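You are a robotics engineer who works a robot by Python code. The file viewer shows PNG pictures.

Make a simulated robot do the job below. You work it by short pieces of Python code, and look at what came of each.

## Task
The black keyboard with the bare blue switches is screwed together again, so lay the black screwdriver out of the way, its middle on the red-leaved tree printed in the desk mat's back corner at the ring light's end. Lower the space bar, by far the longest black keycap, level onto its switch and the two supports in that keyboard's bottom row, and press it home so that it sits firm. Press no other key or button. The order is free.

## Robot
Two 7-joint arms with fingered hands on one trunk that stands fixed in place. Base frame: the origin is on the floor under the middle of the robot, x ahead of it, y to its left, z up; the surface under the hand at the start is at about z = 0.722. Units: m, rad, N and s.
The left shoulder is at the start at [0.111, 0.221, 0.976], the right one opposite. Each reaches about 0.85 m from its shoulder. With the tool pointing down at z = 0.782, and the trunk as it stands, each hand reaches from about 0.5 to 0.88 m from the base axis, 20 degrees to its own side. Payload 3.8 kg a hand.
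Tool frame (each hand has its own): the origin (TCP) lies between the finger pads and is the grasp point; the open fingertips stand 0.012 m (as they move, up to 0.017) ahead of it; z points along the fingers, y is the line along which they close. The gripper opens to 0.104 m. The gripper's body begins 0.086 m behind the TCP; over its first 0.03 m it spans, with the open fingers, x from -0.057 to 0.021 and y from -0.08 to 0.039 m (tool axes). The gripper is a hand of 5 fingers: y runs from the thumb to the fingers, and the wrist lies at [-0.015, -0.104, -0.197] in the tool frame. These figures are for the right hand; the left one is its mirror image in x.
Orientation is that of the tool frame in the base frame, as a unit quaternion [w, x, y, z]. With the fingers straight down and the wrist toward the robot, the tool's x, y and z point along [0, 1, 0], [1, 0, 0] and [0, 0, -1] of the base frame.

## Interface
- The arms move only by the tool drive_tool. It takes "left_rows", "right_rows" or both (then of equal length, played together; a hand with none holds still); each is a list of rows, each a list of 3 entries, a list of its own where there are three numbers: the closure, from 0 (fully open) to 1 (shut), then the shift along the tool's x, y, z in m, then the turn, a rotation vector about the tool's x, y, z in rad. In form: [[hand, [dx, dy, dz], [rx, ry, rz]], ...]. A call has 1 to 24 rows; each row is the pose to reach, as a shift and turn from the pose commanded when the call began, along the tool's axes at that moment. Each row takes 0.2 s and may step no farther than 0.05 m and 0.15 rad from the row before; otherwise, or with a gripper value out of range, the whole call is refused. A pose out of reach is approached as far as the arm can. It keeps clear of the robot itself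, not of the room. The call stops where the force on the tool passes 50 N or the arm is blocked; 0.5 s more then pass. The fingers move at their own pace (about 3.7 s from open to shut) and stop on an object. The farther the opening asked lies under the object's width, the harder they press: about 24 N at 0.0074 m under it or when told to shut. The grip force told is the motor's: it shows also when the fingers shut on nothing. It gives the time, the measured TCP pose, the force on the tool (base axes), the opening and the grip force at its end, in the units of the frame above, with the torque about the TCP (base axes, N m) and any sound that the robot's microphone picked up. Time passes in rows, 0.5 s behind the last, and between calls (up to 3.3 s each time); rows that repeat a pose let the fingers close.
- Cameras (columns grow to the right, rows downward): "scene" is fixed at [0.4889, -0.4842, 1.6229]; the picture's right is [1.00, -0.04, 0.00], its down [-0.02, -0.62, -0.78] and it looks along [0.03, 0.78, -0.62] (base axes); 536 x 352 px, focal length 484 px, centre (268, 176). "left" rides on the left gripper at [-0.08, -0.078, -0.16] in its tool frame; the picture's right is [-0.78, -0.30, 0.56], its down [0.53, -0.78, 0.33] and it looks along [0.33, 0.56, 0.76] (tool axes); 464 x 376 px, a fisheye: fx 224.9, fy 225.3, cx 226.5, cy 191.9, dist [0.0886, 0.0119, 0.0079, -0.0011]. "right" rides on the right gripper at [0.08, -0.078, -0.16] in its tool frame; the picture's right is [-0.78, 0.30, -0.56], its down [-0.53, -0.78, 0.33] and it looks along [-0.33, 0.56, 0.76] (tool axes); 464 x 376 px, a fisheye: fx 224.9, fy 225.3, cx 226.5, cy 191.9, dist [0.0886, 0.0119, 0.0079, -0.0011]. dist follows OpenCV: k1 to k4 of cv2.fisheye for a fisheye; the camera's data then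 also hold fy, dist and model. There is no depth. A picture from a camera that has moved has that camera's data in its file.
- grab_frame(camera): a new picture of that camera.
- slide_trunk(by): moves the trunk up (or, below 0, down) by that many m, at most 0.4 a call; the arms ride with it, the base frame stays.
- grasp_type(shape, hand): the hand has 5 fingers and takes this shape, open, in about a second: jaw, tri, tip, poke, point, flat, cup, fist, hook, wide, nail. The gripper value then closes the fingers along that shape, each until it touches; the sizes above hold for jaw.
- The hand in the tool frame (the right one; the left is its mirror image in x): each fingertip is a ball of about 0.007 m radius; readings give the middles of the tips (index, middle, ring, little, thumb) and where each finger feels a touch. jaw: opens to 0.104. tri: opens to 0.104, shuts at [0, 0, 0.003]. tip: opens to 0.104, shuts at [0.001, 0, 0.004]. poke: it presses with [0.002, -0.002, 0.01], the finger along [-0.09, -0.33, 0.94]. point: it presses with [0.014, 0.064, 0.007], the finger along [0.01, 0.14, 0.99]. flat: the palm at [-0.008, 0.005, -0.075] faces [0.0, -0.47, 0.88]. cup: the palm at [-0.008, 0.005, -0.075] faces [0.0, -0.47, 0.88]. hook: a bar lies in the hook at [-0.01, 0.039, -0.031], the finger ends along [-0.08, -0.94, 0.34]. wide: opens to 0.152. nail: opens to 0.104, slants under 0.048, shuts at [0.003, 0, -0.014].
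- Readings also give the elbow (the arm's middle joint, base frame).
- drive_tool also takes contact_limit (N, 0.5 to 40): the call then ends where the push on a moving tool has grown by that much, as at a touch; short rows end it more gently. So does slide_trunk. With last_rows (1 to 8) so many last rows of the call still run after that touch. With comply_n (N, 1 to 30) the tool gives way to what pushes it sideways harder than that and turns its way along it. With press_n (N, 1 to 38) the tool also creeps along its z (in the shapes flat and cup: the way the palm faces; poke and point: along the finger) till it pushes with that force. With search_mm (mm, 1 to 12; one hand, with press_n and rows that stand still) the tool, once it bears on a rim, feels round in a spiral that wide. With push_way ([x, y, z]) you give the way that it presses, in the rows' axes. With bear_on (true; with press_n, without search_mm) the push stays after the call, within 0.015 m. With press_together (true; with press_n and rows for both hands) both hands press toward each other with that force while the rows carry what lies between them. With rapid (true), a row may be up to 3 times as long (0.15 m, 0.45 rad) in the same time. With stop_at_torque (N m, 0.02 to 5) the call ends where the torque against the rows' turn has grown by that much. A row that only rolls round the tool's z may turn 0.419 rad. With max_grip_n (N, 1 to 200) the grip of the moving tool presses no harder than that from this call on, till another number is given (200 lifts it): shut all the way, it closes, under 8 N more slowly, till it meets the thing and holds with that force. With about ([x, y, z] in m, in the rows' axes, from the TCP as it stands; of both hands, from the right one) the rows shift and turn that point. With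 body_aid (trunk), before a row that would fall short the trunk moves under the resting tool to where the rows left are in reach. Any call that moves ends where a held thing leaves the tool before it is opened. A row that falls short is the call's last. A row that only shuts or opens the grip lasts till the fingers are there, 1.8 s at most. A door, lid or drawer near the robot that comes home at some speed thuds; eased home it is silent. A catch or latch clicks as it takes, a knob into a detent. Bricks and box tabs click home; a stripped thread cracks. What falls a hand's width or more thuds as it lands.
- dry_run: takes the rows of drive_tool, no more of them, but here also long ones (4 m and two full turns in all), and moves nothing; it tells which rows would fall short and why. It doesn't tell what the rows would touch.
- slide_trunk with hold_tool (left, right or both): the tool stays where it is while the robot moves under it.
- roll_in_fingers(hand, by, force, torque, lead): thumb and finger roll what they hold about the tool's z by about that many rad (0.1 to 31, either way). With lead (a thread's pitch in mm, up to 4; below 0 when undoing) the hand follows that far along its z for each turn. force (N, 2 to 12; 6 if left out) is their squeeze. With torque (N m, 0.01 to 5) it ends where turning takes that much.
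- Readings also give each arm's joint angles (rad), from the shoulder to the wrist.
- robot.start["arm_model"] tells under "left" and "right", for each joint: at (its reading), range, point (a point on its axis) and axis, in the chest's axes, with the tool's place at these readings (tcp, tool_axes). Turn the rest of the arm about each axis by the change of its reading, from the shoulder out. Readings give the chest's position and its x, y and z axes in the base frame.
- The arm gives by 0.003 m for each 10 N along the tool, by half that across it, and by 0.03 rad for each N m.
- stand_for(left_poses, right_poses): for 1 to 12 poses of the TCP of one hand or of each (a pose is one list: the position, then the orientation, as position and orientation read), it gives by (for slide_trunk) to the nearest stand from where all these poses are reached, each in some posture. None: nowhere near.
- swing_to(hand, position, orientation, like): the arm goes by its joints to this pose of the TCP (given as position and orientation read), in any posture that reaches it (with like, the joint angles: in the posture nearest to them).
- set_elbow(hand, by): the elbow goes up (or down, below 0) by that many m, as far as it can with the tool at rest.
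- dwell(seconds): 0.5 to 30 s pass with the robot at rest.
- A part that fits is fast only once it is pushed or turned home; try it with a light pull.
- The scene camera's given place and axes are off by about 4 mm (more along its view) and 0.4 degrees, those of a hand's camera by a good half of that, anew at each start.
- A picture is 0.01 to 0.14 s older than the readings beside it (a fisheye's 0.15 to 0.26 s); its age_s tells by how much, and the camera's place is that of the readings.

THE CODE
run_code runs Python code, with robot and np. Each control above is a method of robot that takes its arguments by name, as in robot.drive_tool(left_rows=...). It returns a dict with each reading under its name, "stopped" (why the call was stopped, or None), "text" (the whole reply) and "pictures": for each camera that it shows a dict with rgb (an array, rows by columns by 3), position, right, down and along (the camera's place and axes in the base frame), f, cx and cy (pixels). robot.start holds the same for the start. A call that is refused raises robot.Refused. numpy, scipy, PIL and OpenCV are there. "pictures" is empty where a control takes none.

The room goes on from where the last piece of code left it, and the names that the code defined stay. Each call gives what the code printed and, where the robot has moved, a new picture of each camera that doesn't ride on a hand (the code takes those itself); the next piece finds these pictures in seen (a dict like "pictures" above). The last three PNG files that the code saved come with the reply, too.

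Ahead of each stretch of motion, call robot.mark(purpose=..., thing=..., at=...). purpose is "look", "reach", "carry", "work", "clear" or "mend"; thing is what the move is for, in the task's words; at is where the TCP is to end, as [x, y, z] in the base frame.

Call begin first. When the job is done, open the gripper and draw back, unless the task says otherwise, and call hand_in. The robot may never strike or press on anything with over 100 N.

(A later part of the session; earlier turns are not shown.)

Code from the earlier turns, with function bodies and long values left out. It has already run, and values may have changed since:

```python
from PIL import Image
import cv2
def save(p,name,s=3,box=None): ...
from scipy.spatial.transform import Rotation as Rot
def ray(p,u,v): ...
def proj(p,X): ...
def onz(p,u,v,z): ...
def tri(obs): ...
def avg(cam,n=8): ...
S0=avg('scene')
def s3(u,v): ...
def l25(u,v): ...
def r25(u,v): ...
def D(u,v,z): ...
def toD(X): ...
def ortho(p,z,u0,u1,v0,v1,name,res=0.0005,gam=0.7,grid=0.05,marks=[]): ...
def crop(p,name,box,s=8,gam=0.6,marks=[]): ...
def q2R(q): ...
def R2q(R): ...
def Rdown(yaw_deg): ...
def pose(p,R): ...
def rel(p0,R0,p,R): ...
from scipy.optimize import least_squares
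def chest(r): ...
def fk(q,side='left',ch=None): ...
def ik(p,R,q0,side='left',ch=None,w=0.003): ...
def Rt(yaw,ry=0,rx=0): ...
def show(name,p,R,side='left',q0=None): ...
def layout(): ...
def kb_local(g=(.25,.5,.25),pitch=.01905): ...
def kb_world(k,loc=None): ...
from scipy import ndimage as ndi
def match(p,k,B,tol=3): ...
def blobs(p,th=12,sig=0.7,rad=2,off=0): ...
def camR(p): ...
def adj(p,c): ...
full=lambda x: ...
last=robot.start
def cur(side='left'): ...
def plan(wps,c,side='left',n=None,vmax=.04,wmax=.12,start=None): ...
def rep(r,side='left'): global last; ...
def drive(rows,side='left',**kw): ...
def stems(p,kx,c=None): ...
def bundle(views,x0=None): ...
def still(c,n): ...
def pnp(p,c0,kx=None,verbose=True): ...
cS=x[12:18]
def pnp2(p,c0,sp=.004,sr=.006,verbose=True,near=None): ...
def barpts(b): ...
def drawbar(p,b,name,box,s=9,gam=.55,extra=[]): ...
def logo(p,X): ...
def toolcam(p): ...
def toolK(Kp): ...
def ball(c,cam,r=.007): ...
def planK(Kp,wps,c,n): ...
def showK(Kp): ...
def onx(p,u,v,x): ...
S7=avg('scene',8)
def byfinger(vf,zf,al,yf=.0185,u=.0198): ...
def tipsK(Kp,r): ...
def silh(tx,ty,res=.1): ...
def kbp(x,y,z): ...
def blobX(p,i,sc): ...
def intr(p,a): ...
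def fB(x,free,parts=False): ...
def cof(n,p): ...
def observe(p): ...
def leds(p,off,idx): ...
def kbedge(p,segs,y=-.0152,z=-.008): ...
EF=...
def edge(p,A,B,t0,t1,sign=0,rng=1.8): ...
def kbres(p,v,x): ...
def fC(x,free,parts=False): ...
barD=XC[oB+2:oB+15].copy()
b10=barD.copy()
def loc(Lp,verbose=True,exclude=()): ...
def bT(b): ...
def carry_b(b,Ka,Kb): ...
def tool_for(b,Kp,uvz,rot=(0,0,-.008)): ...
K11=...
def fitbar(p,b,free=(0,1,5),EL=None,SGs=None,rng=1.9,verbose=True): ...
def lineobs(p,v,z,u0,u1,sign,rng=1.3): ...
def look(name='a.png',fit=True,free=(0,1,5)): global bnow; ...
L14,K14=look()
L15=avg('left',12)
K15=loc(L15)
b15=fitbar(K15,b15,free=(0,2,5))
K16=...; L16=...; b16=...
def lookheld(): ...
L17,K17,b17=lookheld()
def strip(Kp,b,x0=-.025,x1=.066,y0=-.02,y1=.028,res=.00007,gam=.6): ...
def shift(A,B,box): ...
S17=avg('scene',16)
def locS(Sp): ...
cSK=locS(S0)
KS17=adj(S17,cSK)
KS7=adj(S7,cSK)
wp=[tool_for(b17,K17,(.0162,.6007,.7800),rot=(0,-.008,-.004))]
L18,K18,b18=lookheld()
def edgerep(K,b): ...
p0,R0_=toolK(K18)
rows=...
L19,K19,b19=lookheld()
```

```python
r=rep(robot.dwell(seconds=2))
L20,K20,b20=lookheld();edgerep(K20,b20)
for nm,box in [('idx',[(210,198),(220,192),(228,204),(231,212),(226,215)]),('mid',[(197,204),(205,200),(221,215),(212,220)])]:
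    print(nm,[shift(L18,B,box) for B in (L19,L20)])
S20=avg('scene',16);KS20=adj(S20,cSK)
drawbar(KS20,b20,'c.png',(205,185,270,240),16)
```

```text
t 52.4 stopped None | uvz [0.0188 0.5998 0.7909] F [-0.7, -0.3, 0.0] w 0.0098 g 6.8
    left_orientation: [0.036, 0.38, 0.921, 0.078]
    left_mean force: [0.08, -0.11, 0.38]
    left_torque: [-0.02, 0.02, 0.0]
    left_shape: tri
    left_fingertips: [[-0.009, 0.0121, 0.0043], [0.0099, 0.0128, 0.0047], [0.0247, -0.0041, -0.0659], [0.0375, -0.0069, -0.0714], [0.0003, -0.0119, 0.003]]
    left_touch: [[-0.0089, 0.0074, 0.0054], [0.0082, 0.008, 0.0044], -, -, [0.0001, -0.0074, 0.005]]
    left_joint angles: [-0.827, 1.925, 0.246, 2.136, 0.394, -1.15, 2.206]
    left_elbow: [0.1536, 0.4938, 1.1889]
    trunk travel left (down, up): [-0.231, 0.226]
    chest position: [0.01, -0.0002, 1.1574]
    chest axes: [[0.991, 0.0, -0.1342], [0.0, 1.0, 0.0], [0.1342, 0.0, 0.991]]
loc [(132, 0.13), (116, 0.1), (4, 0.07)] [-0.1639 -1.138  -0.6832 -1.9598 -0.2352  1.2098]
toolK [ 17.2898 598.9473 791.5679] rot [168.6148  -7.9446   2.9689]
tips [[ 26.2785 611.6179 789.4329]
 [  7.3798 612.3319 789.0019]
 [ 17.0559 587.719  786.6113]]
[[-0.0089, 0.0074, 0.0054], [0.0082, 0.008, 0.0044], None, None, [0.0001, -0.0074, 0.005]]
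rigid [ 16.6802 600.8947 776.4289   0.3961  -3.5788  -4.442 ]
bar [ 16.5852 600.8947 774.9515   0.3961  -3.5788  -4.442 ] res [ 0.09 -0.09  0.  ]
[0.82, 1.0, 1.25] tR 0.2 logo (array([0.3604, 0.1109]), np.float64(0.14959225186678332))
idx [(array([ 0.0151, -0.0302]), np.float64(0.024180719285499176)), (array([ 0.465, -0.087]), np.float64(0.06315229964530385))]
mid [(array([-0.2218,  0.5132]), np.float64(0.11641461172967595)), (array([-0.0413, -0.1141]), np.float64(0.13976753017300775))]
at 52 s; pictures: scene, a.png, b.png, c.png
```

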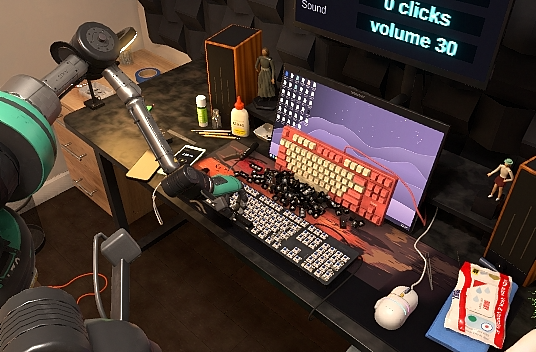

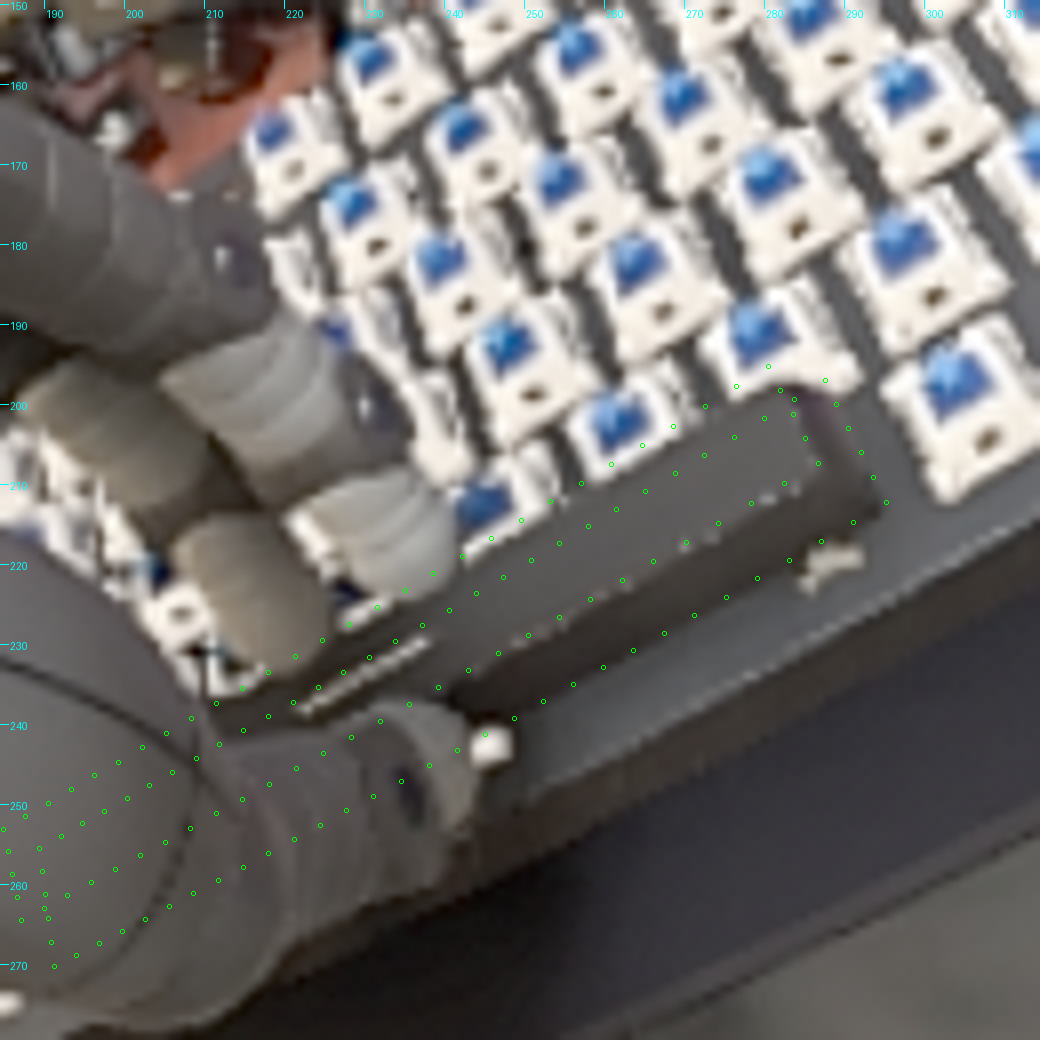

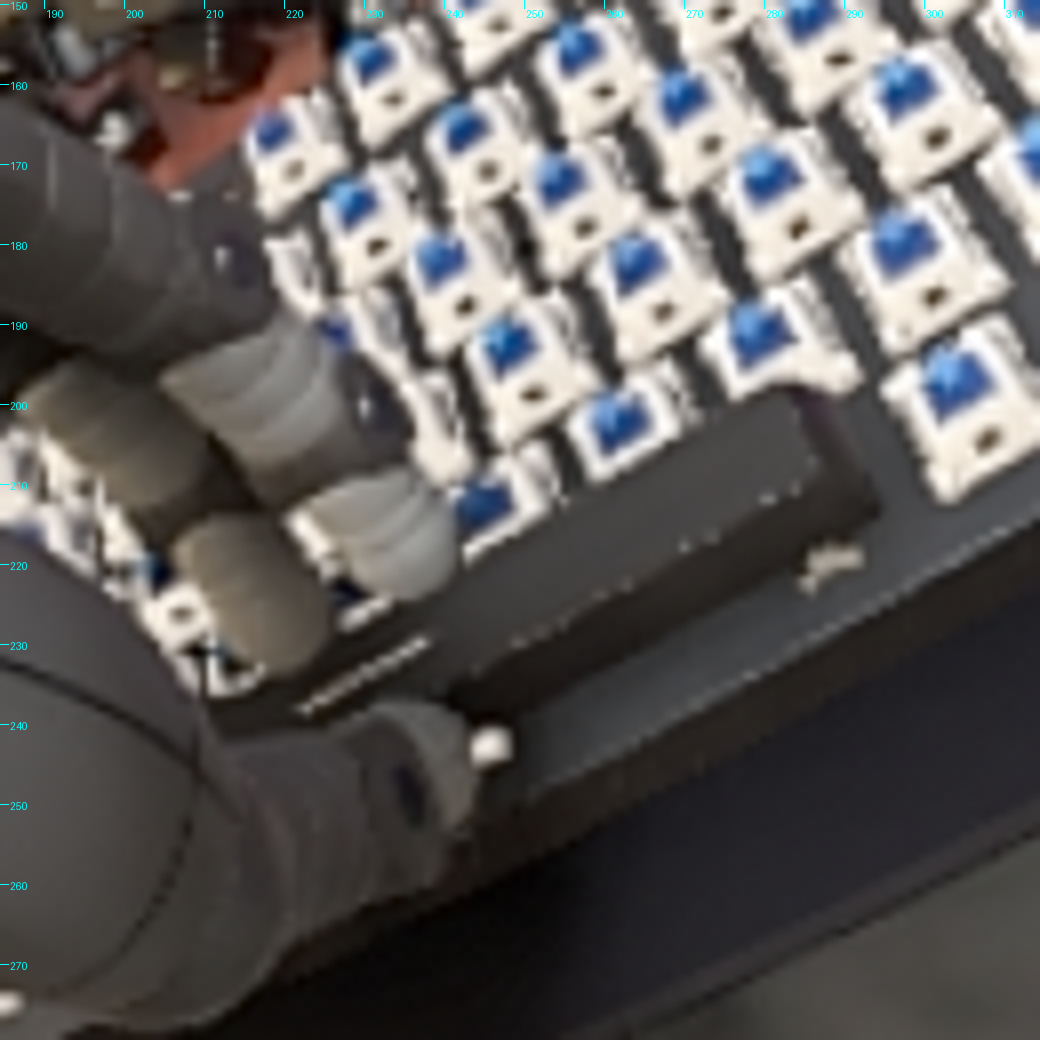

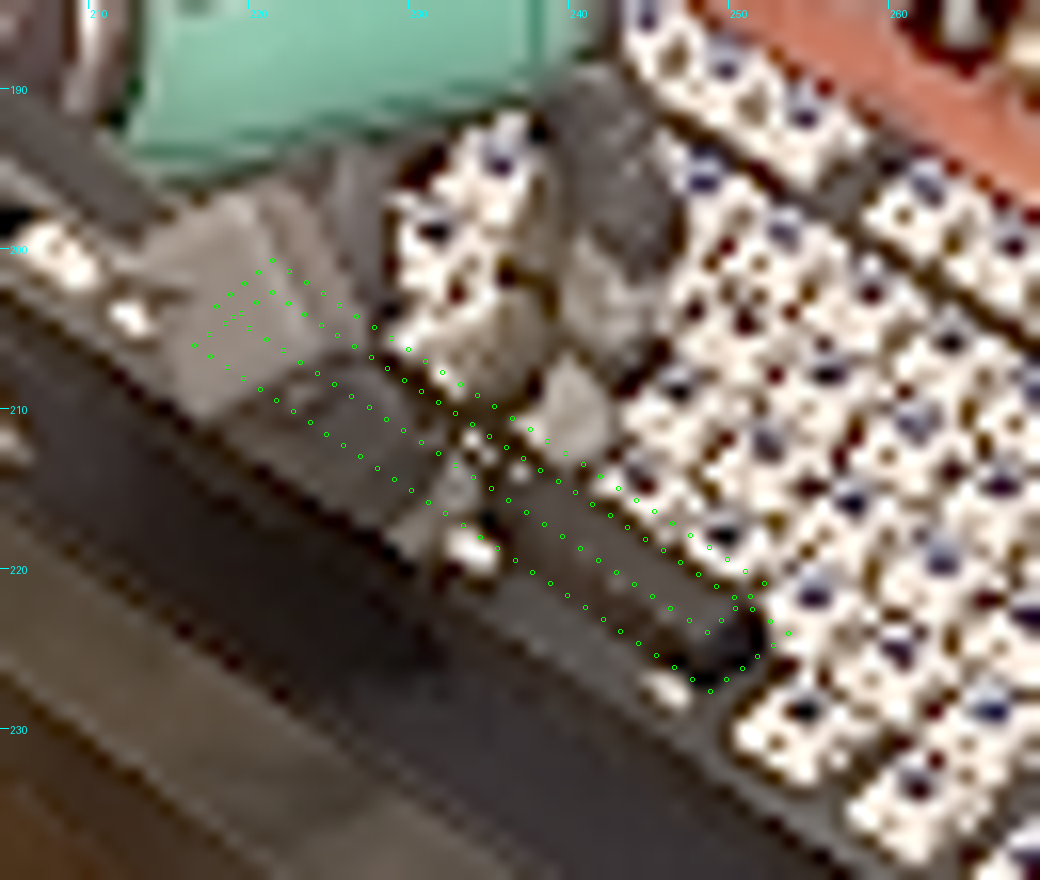

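```python
p0,R0_=toolK(K20)
rows=[[1]+rel(p0,R0_,p0+D(*d),R0_) for d in [(-.0002,0,.0012),(-.0004,0,.0024),(-.0004,0,.0036)]]
robot.mark(purpose='clear',thing='space bar',at=(cur()[0]+D(0,0,.04)).tolist())
r=drive(rows)
L21,K21,b21=lookheld();edgerep(K21,b21)
```

```text
t 53.5 stopped None | uvz [0.0183 0.6001 0.7943] F [0.3, 0.1, 0.6] w 0.0093 g 6.9
    left_orientation: [0.036, 0.381, 0.921, 0.078]
    left_torque: [-0.02, 0.02, 0.01]
    left_shape: tri
    left_fingertips: [[-0.009, 0.0121, 0.0043], [0.0099, 0.0128, 0.0047], [0.0247, -0.0041, -0.0659], [0.0375, -0.0069, -0.0714], [-0.0011, -0.0138, 0.0024]]
    left_touch: [[-0.0092, 0.0074, 0.0037], [0.0098, 0.0079, 0.004], -, -, [-0.0014, -0.0066, 0.0043]]
    left_joint angles: [-0.81, 1.918, 0.241, 2.143, 0.398, -1.154, 2.192]
    left_elbow: [0.1503, 0.4936, 1.1921]
    left joints allow a turn about the tool's z of: [6.283, -1.222]
    trunk travel left (down, up): [-0.231, 0.226]
    chest position: [0.01, -0.0002, 1.1574]
    chest axes: [[0.991, 0.0, -0.1342], [0.0, 1.0, 0.0], [0.1342, 0.0, 0.991]]
loc [(136, 0.14), (116, 0.09), (4, 0.07)] [-1.2757  0.6118 -0.409  -3.3068  1.9139 -0.6735]
toolK [ 16.6873 598.6005 794.5615] rot [168.7037  -7.6047   3.0907]
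tips [[ 25.6734 611.2726 792.4247]
 [  6.7744 611.9838 791.9999]
 [ 17.856  585.4022 789.8874]]
[[-0.0092, 0.0074, 0.0037], [0.0098, 0.0079, 0.004], None, None, [-0.0014, -0.0066, 0.0043]]
rigid [ 16.0725 600.5491 779.4229   0.4836  -3.2504  -4.2921]
bar [ 15.9531 600.5491 777.0269   0.4836  -3.2504  -4.2921] res [ 0.26 -0.24  0.  ]
[1.12, 1.47, 1.85] tR 0.4 logo (array([0.6037, 0.1216]), np.float64(0.16870739102203564))
at 53 s; pictures: scene, a.png, b.png
```

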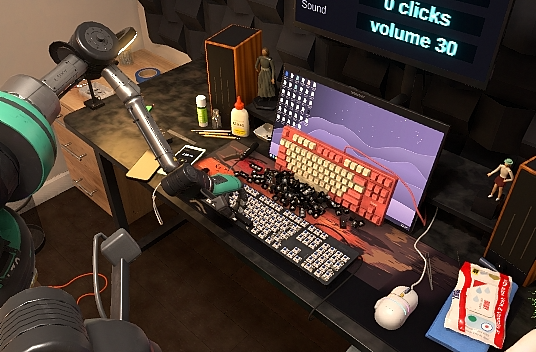

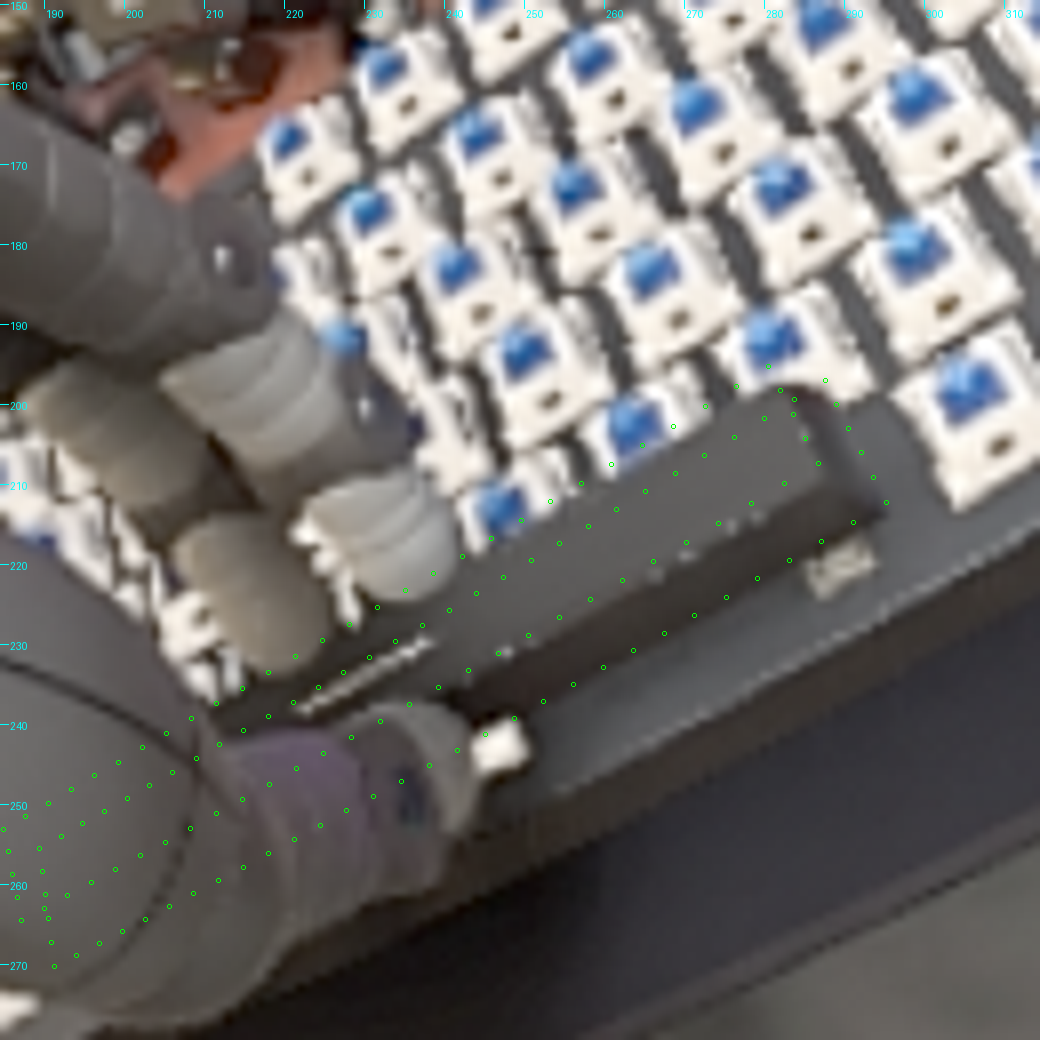

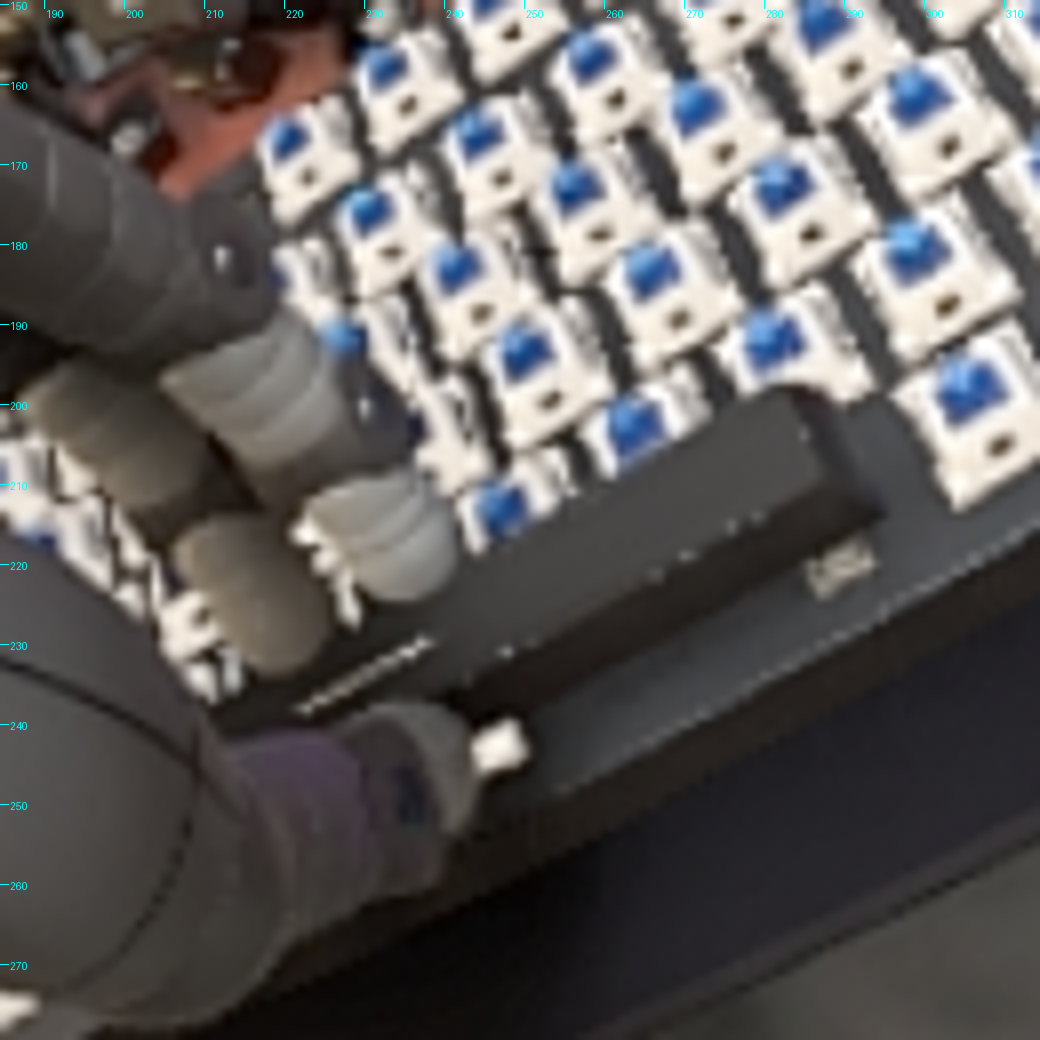

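```python
p0,R0_=toolK(K21); Rn=Rot.from_rotvec([0,0,.009]).as_matrix()@R0_
rows=[[c]+rel(p0,R0_,p0+D(-.0001,.0002,dz),Rn) for c,dz in [(1,0),(1,0),(.82,0),(.82,0),(.82,.004),(.82,.012),(.82,.022),(.82,.030)]]
r=drive(rows)
L22=avg('left',12);K22=loc(L22);showK(K22);tipsK(K22,last)
bt=barD.copy();bt[:6]=[.0162,.6006,.780,0,0,-.008]
fitbar(K22,bt,EL=[EF[0],EF[2],EF[3],EF[6]],SGs=[1,-1,-1,-1],free=(0,2,5),rng=2.5)
drawbar(K22,bt,'a.png',(195,160,325,290),8); crop(K22,'b.png',(195,160,325,290),8,gam=.7)
S22=avg('scene',16);KS22=adj(S22,cSK)
drawbar(KS22,bt,'c.png',(205,185,270,240),16)
```

```text
t 56.2 stopped None | uvz [0.0163 0.5999 0.8239] F [-0.5, 0.4, 0.3] w 0.0192 g 0.0
    left_orientation: [0.036, 0.376, 0.923, 0.077]
    left_torque: [0.04, 0.01, 0.0]
    left_shape: tri
    left_fingertips: [[-0.0076, 0.0159, 0.0035], [0.0094, 0.0166, 0.0043], [0.0247, -0.0068, -0.0563], [0.038, -0.0072, -0.062], [0.0002, -0.0187, 0.0034]]
    left_joint angles: [-0.637, 1.827, 0.178, 2.201, 0.449, -1.201, 2.065]
    left_elbow: [0.123, 0.5019, 1.1895]
    left joints allow a turn about the tool's z of: [6.283, -1.396]
    trunk travel left (down, up): [-0.231, 0.226]
    chest position: [0.0098, -0.0002, 1.1574]
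    chest axes: [[0.991, 0.0, -0.134], [0.0, 1.0, 0.0], [0.134, 0.0, 0.991]]
loc [(146, 0.15), (114, 0.1), (4, 0.11)] [ 0.4637  1.6825  1.5161 -2.0203  2.2907 -0.7415]
toolK [ 15.9199 599.0532 821.0947] rot [167.538   -8.7045  12.049 ]
tips [[ 23.3436 615.3988 820.3678]
 [  6.3427 616.0309 819.5313]
 [ 15.9838 581.1812 814.6233]]
None
bar [ 16.264  600.6    777.1836   0.       0.      10.1447] res [ 0. -0. -0. -0.]
at 56 s; pictures: scene, a.png, b.png, c.png
```

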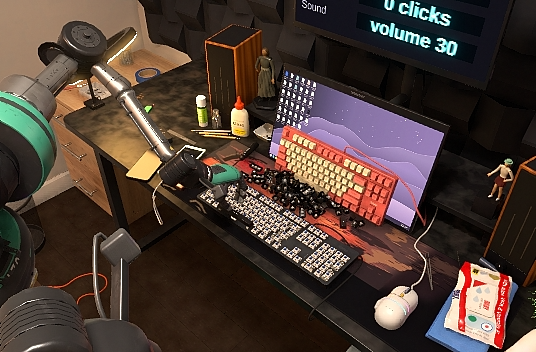

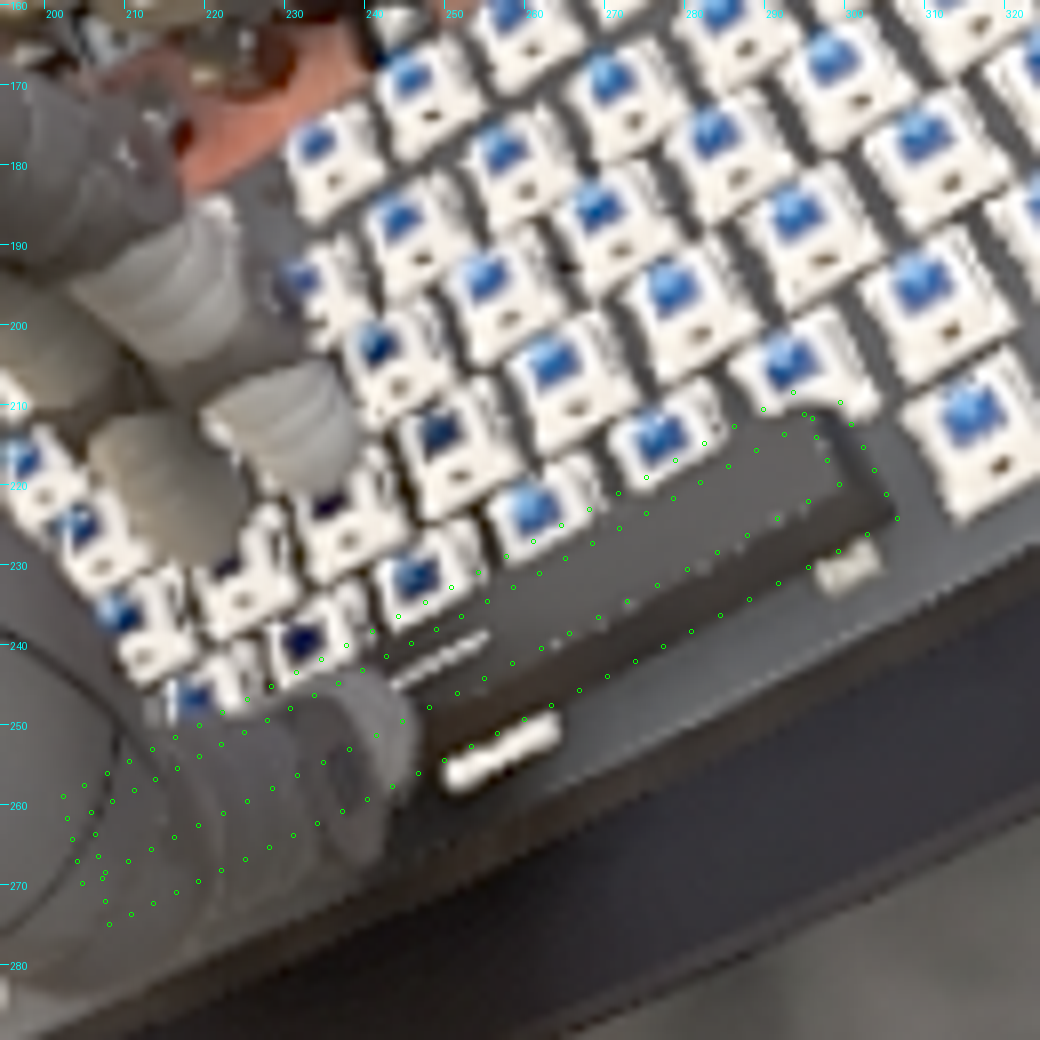

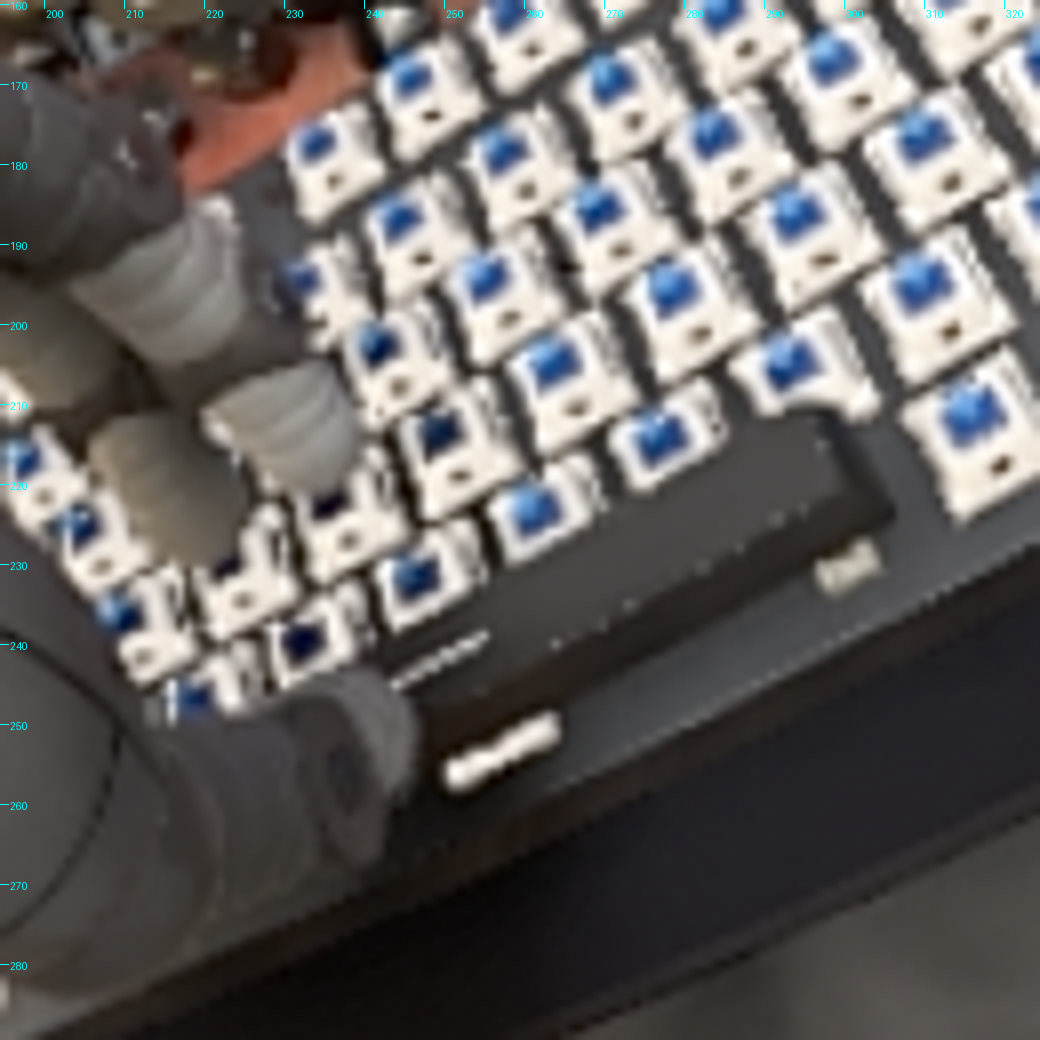

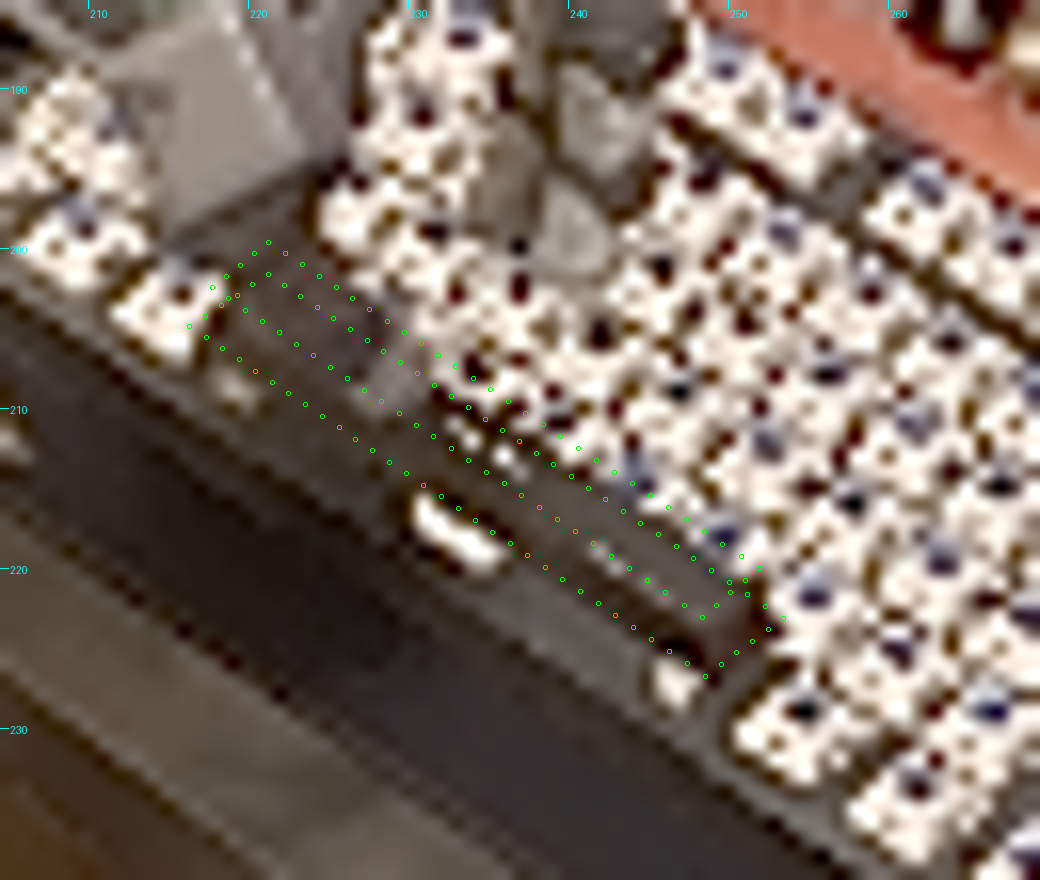

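```python
def edges_all(K,b,rng=2.):
    Pp=barpts(b); out={}
    for nm,a,c,ts,sg in [('tF','tFL','tFR',[(.5,.6),(.6,.72),(.72,.84),(.84,.96)],-1),('bF','bFL','bFR',[(.5,.58),(.64,.75),(.75,.86),(.9,.95)],1),('tR','tFR','tBR',[(.1,.8)],-1),('bR','bFR','bBR',[(.1,.7)],1)]:
        out[nm]=[(round(float(o[3]),2),round(float(o[4]))) for o in [edge(K,Pp[a],Pp[c],t0,t1,sign=sg,rng=rng) for t0,t1 in ts]]
    print(out)
b22=bt.copy();b22[2]=.779;b22[3]=.12;b22[5]=.005
EL2=[('bFL','bFR',.64,.75),('bFL','bFR',.75,.86),('tFL','tFR',.5,.6),('tFL','tFR',.6,.72),('tFL','tFR',.72,.84),('tFL','tFR',.84,.96),EF[6],('bFR','bBR',.1,.7)];SG2=[1,1,-1,-1,-1,-1,-1,1]
b22=fitbar(K22,b22,EL=EL2,SGs=SG2,free=(0,2,3,5),rng=1.5)
edges_all(K22,b22)
b21f=fitbar(K21,b21,EL=EL2[:2]+EL2[3:],SGs=SG2[:2]+SG2[3:],free=(0,2,3,5),rng=2.2)
b18f=fitbar(K18,b18,EL=EL2[:2]+EL2[3:],SGs=SG2[:2]+SG2[3:],free=(0,2,3,5),rng=2.2)
bref=fitbar(K11,b10)
Image.fromarray(np.concatenate([strip(K,b,y0=-.02,y1=.014) for K,b in [(K11,bref),(K22,b22)]],0)).save('a.png')
drawbar(K22,b22,'b.png',(235,195,320,265),12)
Image.fromarray(np.concatenate([strip(K,b,x0=-.075,x1=.075,y0=-.025,y1=.015,res=.00012) for K,b in [(adj(S0,cSK),barD),(KS22,b22)]],0)).save('c.png')
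```

```text
bar [ 16.1943 600.6    777.0335  -6.7136   0.       9.7421] res [ 0.07 -0.06 -0.06  0.04  0.02 -0.01 -0.04  0.04]
{'tF': [(0.05, -2), (-0.05, -7), (-0.03, -9), (-0.0, -10)], 'bF': [(0.05, 506), (-0.08, 6), (0.05, 7), (0.5, 199)], 'tR': [(0.1, -11)], 'bR': [(-0.03, 14)]}
bar [ 15.8694 600.5491 778.9998  29.8653  -3.2504 -29.8209] res [-0.02  0.04  0.01 -0.01 -0.02 -0.51  0.64]
bar [ 15.4099 601.1351 778.6918  26.8636  -3.6491 -21.6148] res [-0.06  0.07  0.1  -0.15  0.03 -0.1   0.1 ]
bar [ 20.0443 551.9653 748.9398   0.       0.      36.4713] res [ 0.03 -0.16  0.    0.17 -0.05  0.02  0.01 -0.01]
at 56 s; pictures: a.png, b.png, c.png
```

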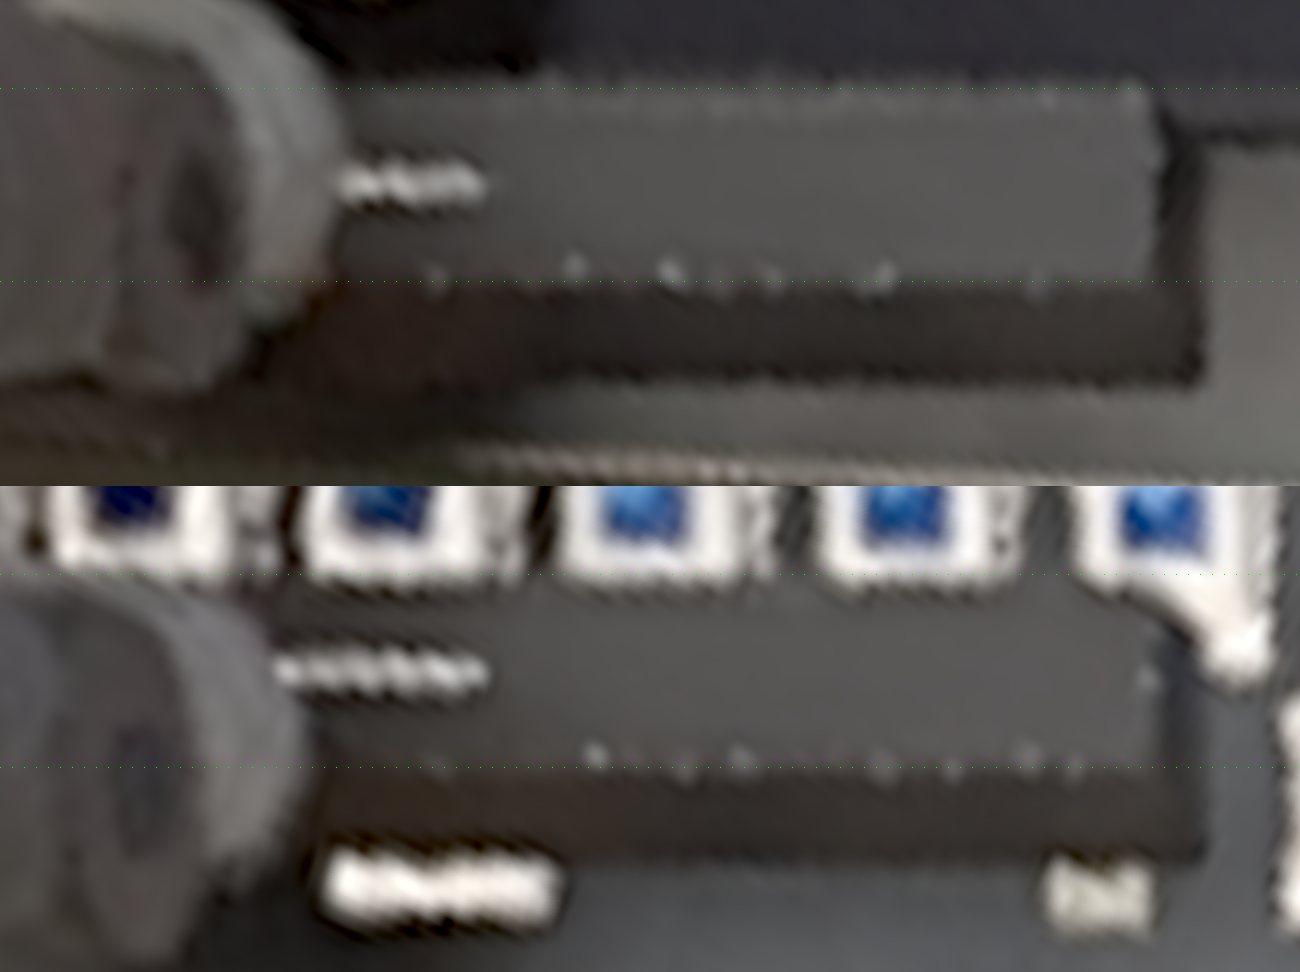

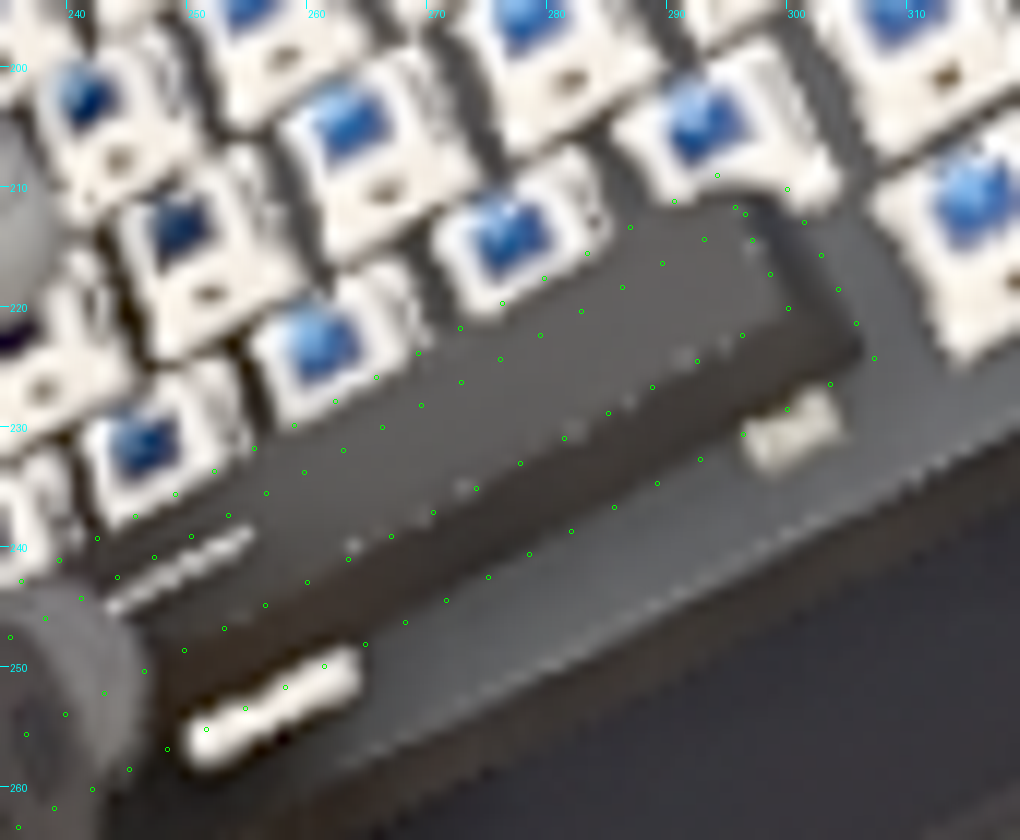

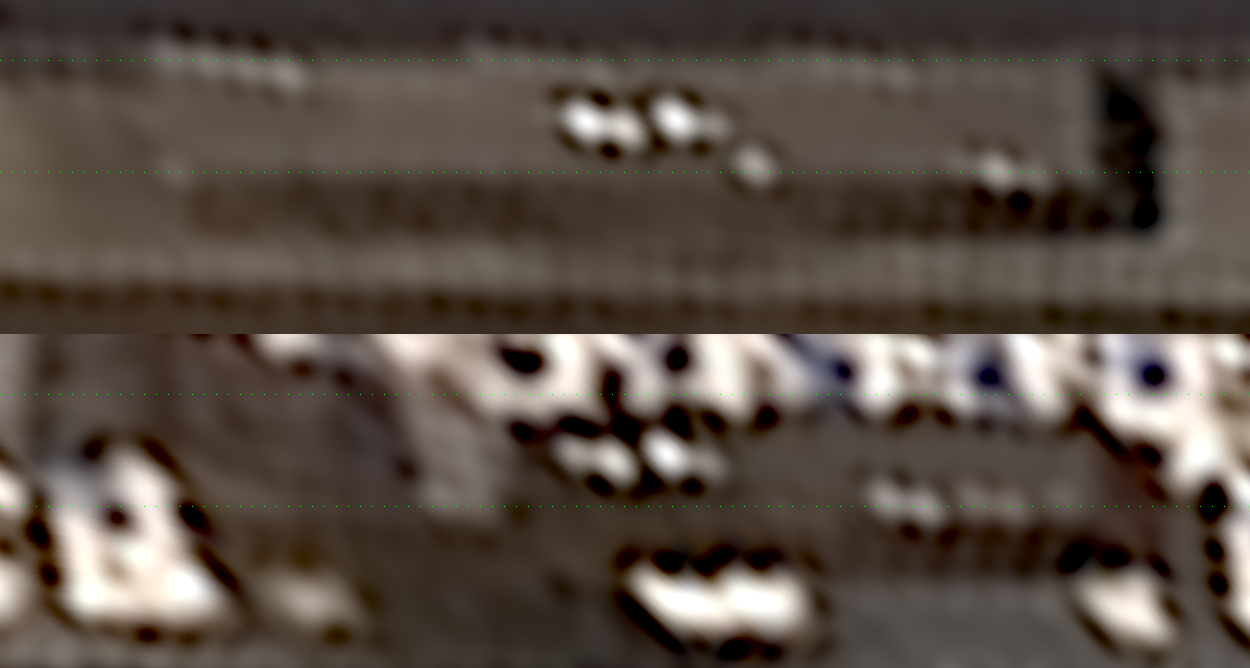

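```python
robot.mark(purpose='work',thing='space bar',at=D(.0145,.6,.794).tolist())
r=rep(robot.grasp_type(shape='poke',hand='left'))
L23=avg('left',16);K23=loc(L23);showK(K23)
p,R=toolK(K23); print(toD(p+np.array(last['left_fingertips'])@R.T)*1000)
b23=fitbar(K23,b22,EL=EL2,SGs=SG2,free=(0,2,3,5),rng=1.5)
drawbar(K23,b23,'a.png',(185,170,325,295),8); crop(K23,'b.png',(185,170,325,295),8,gam=.6)
S23=avg('scene',16);KS23=adj(S23,cSK)
Image.fromarray(np.concatenate([strip(K,b,x0=-.075,x1=.075,y0=-.025,y1=.015,res=.00012) for K,b in [(adj(S0,cSK),barD),(KS23,b23),(K23,b23)]],0)).save('c.png')
```

```text
t 57.8 stopped None | uvz [0.0165 0.6003 0.8241] F [-0.6, -0.1, -0.3] w 0.0002 g 0.0
    left_orientation: [0.036, 0.376, 0.923, 0.077]
    left_torque: [0.0, 0.0, 0.01]
    left_shape: poke
    left_fingertips: [[-0.0023, -0.0043, 0.0009], [0.0089, -0.003, -0.0423], [0.0252, -0.0073, -0.0488], [0.038, -0.0083, -0.057], [-0.0145, 0.0044, -0.0356]]
    left_joint angles: [-0.637, 1.829, 0.178, 2.201, 0.449, -1.201, 2.065]
    left_elbow: [0.123, 0.5019, 1.1895]
    trunk travel left (down, up): [-0.231, 0.226]
    chest position: [0.0099, -0.0002, 1.1574]
    chest axes: [[0.991, 0.0, -0.1342], [0.0, 1.0, 0.0], [0.1342, 0.0, 0.991]]
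loc [(140, 0.14), (110, 0.12), (4, 0.2)] [-0.8883  0.3337 -0.5799 -3.6007  0.7977  1.1815]
toolK [ 16.1145 599.0073 824.152 ] rot [166.958   -6.07    12.4428]
[[ 18.4743 594.9443 822.5664]
 [  7.0423 588.9126 865.3016]
 [ -9.2332 583.3987 870.8813]
 [-22.0601 580.8976 878.7104]
 [ 30.3783 597.6007 860.0899]]
bar [ 15.8104 600.6    776.2329 -32.0413   0.      17.377 ] res [ 0.08 -0.05 -0.04  0.08 -0.13  0.06 -0.47  0.55]
at 58 s; pictures: scene, a.png, b.png, c.png
```

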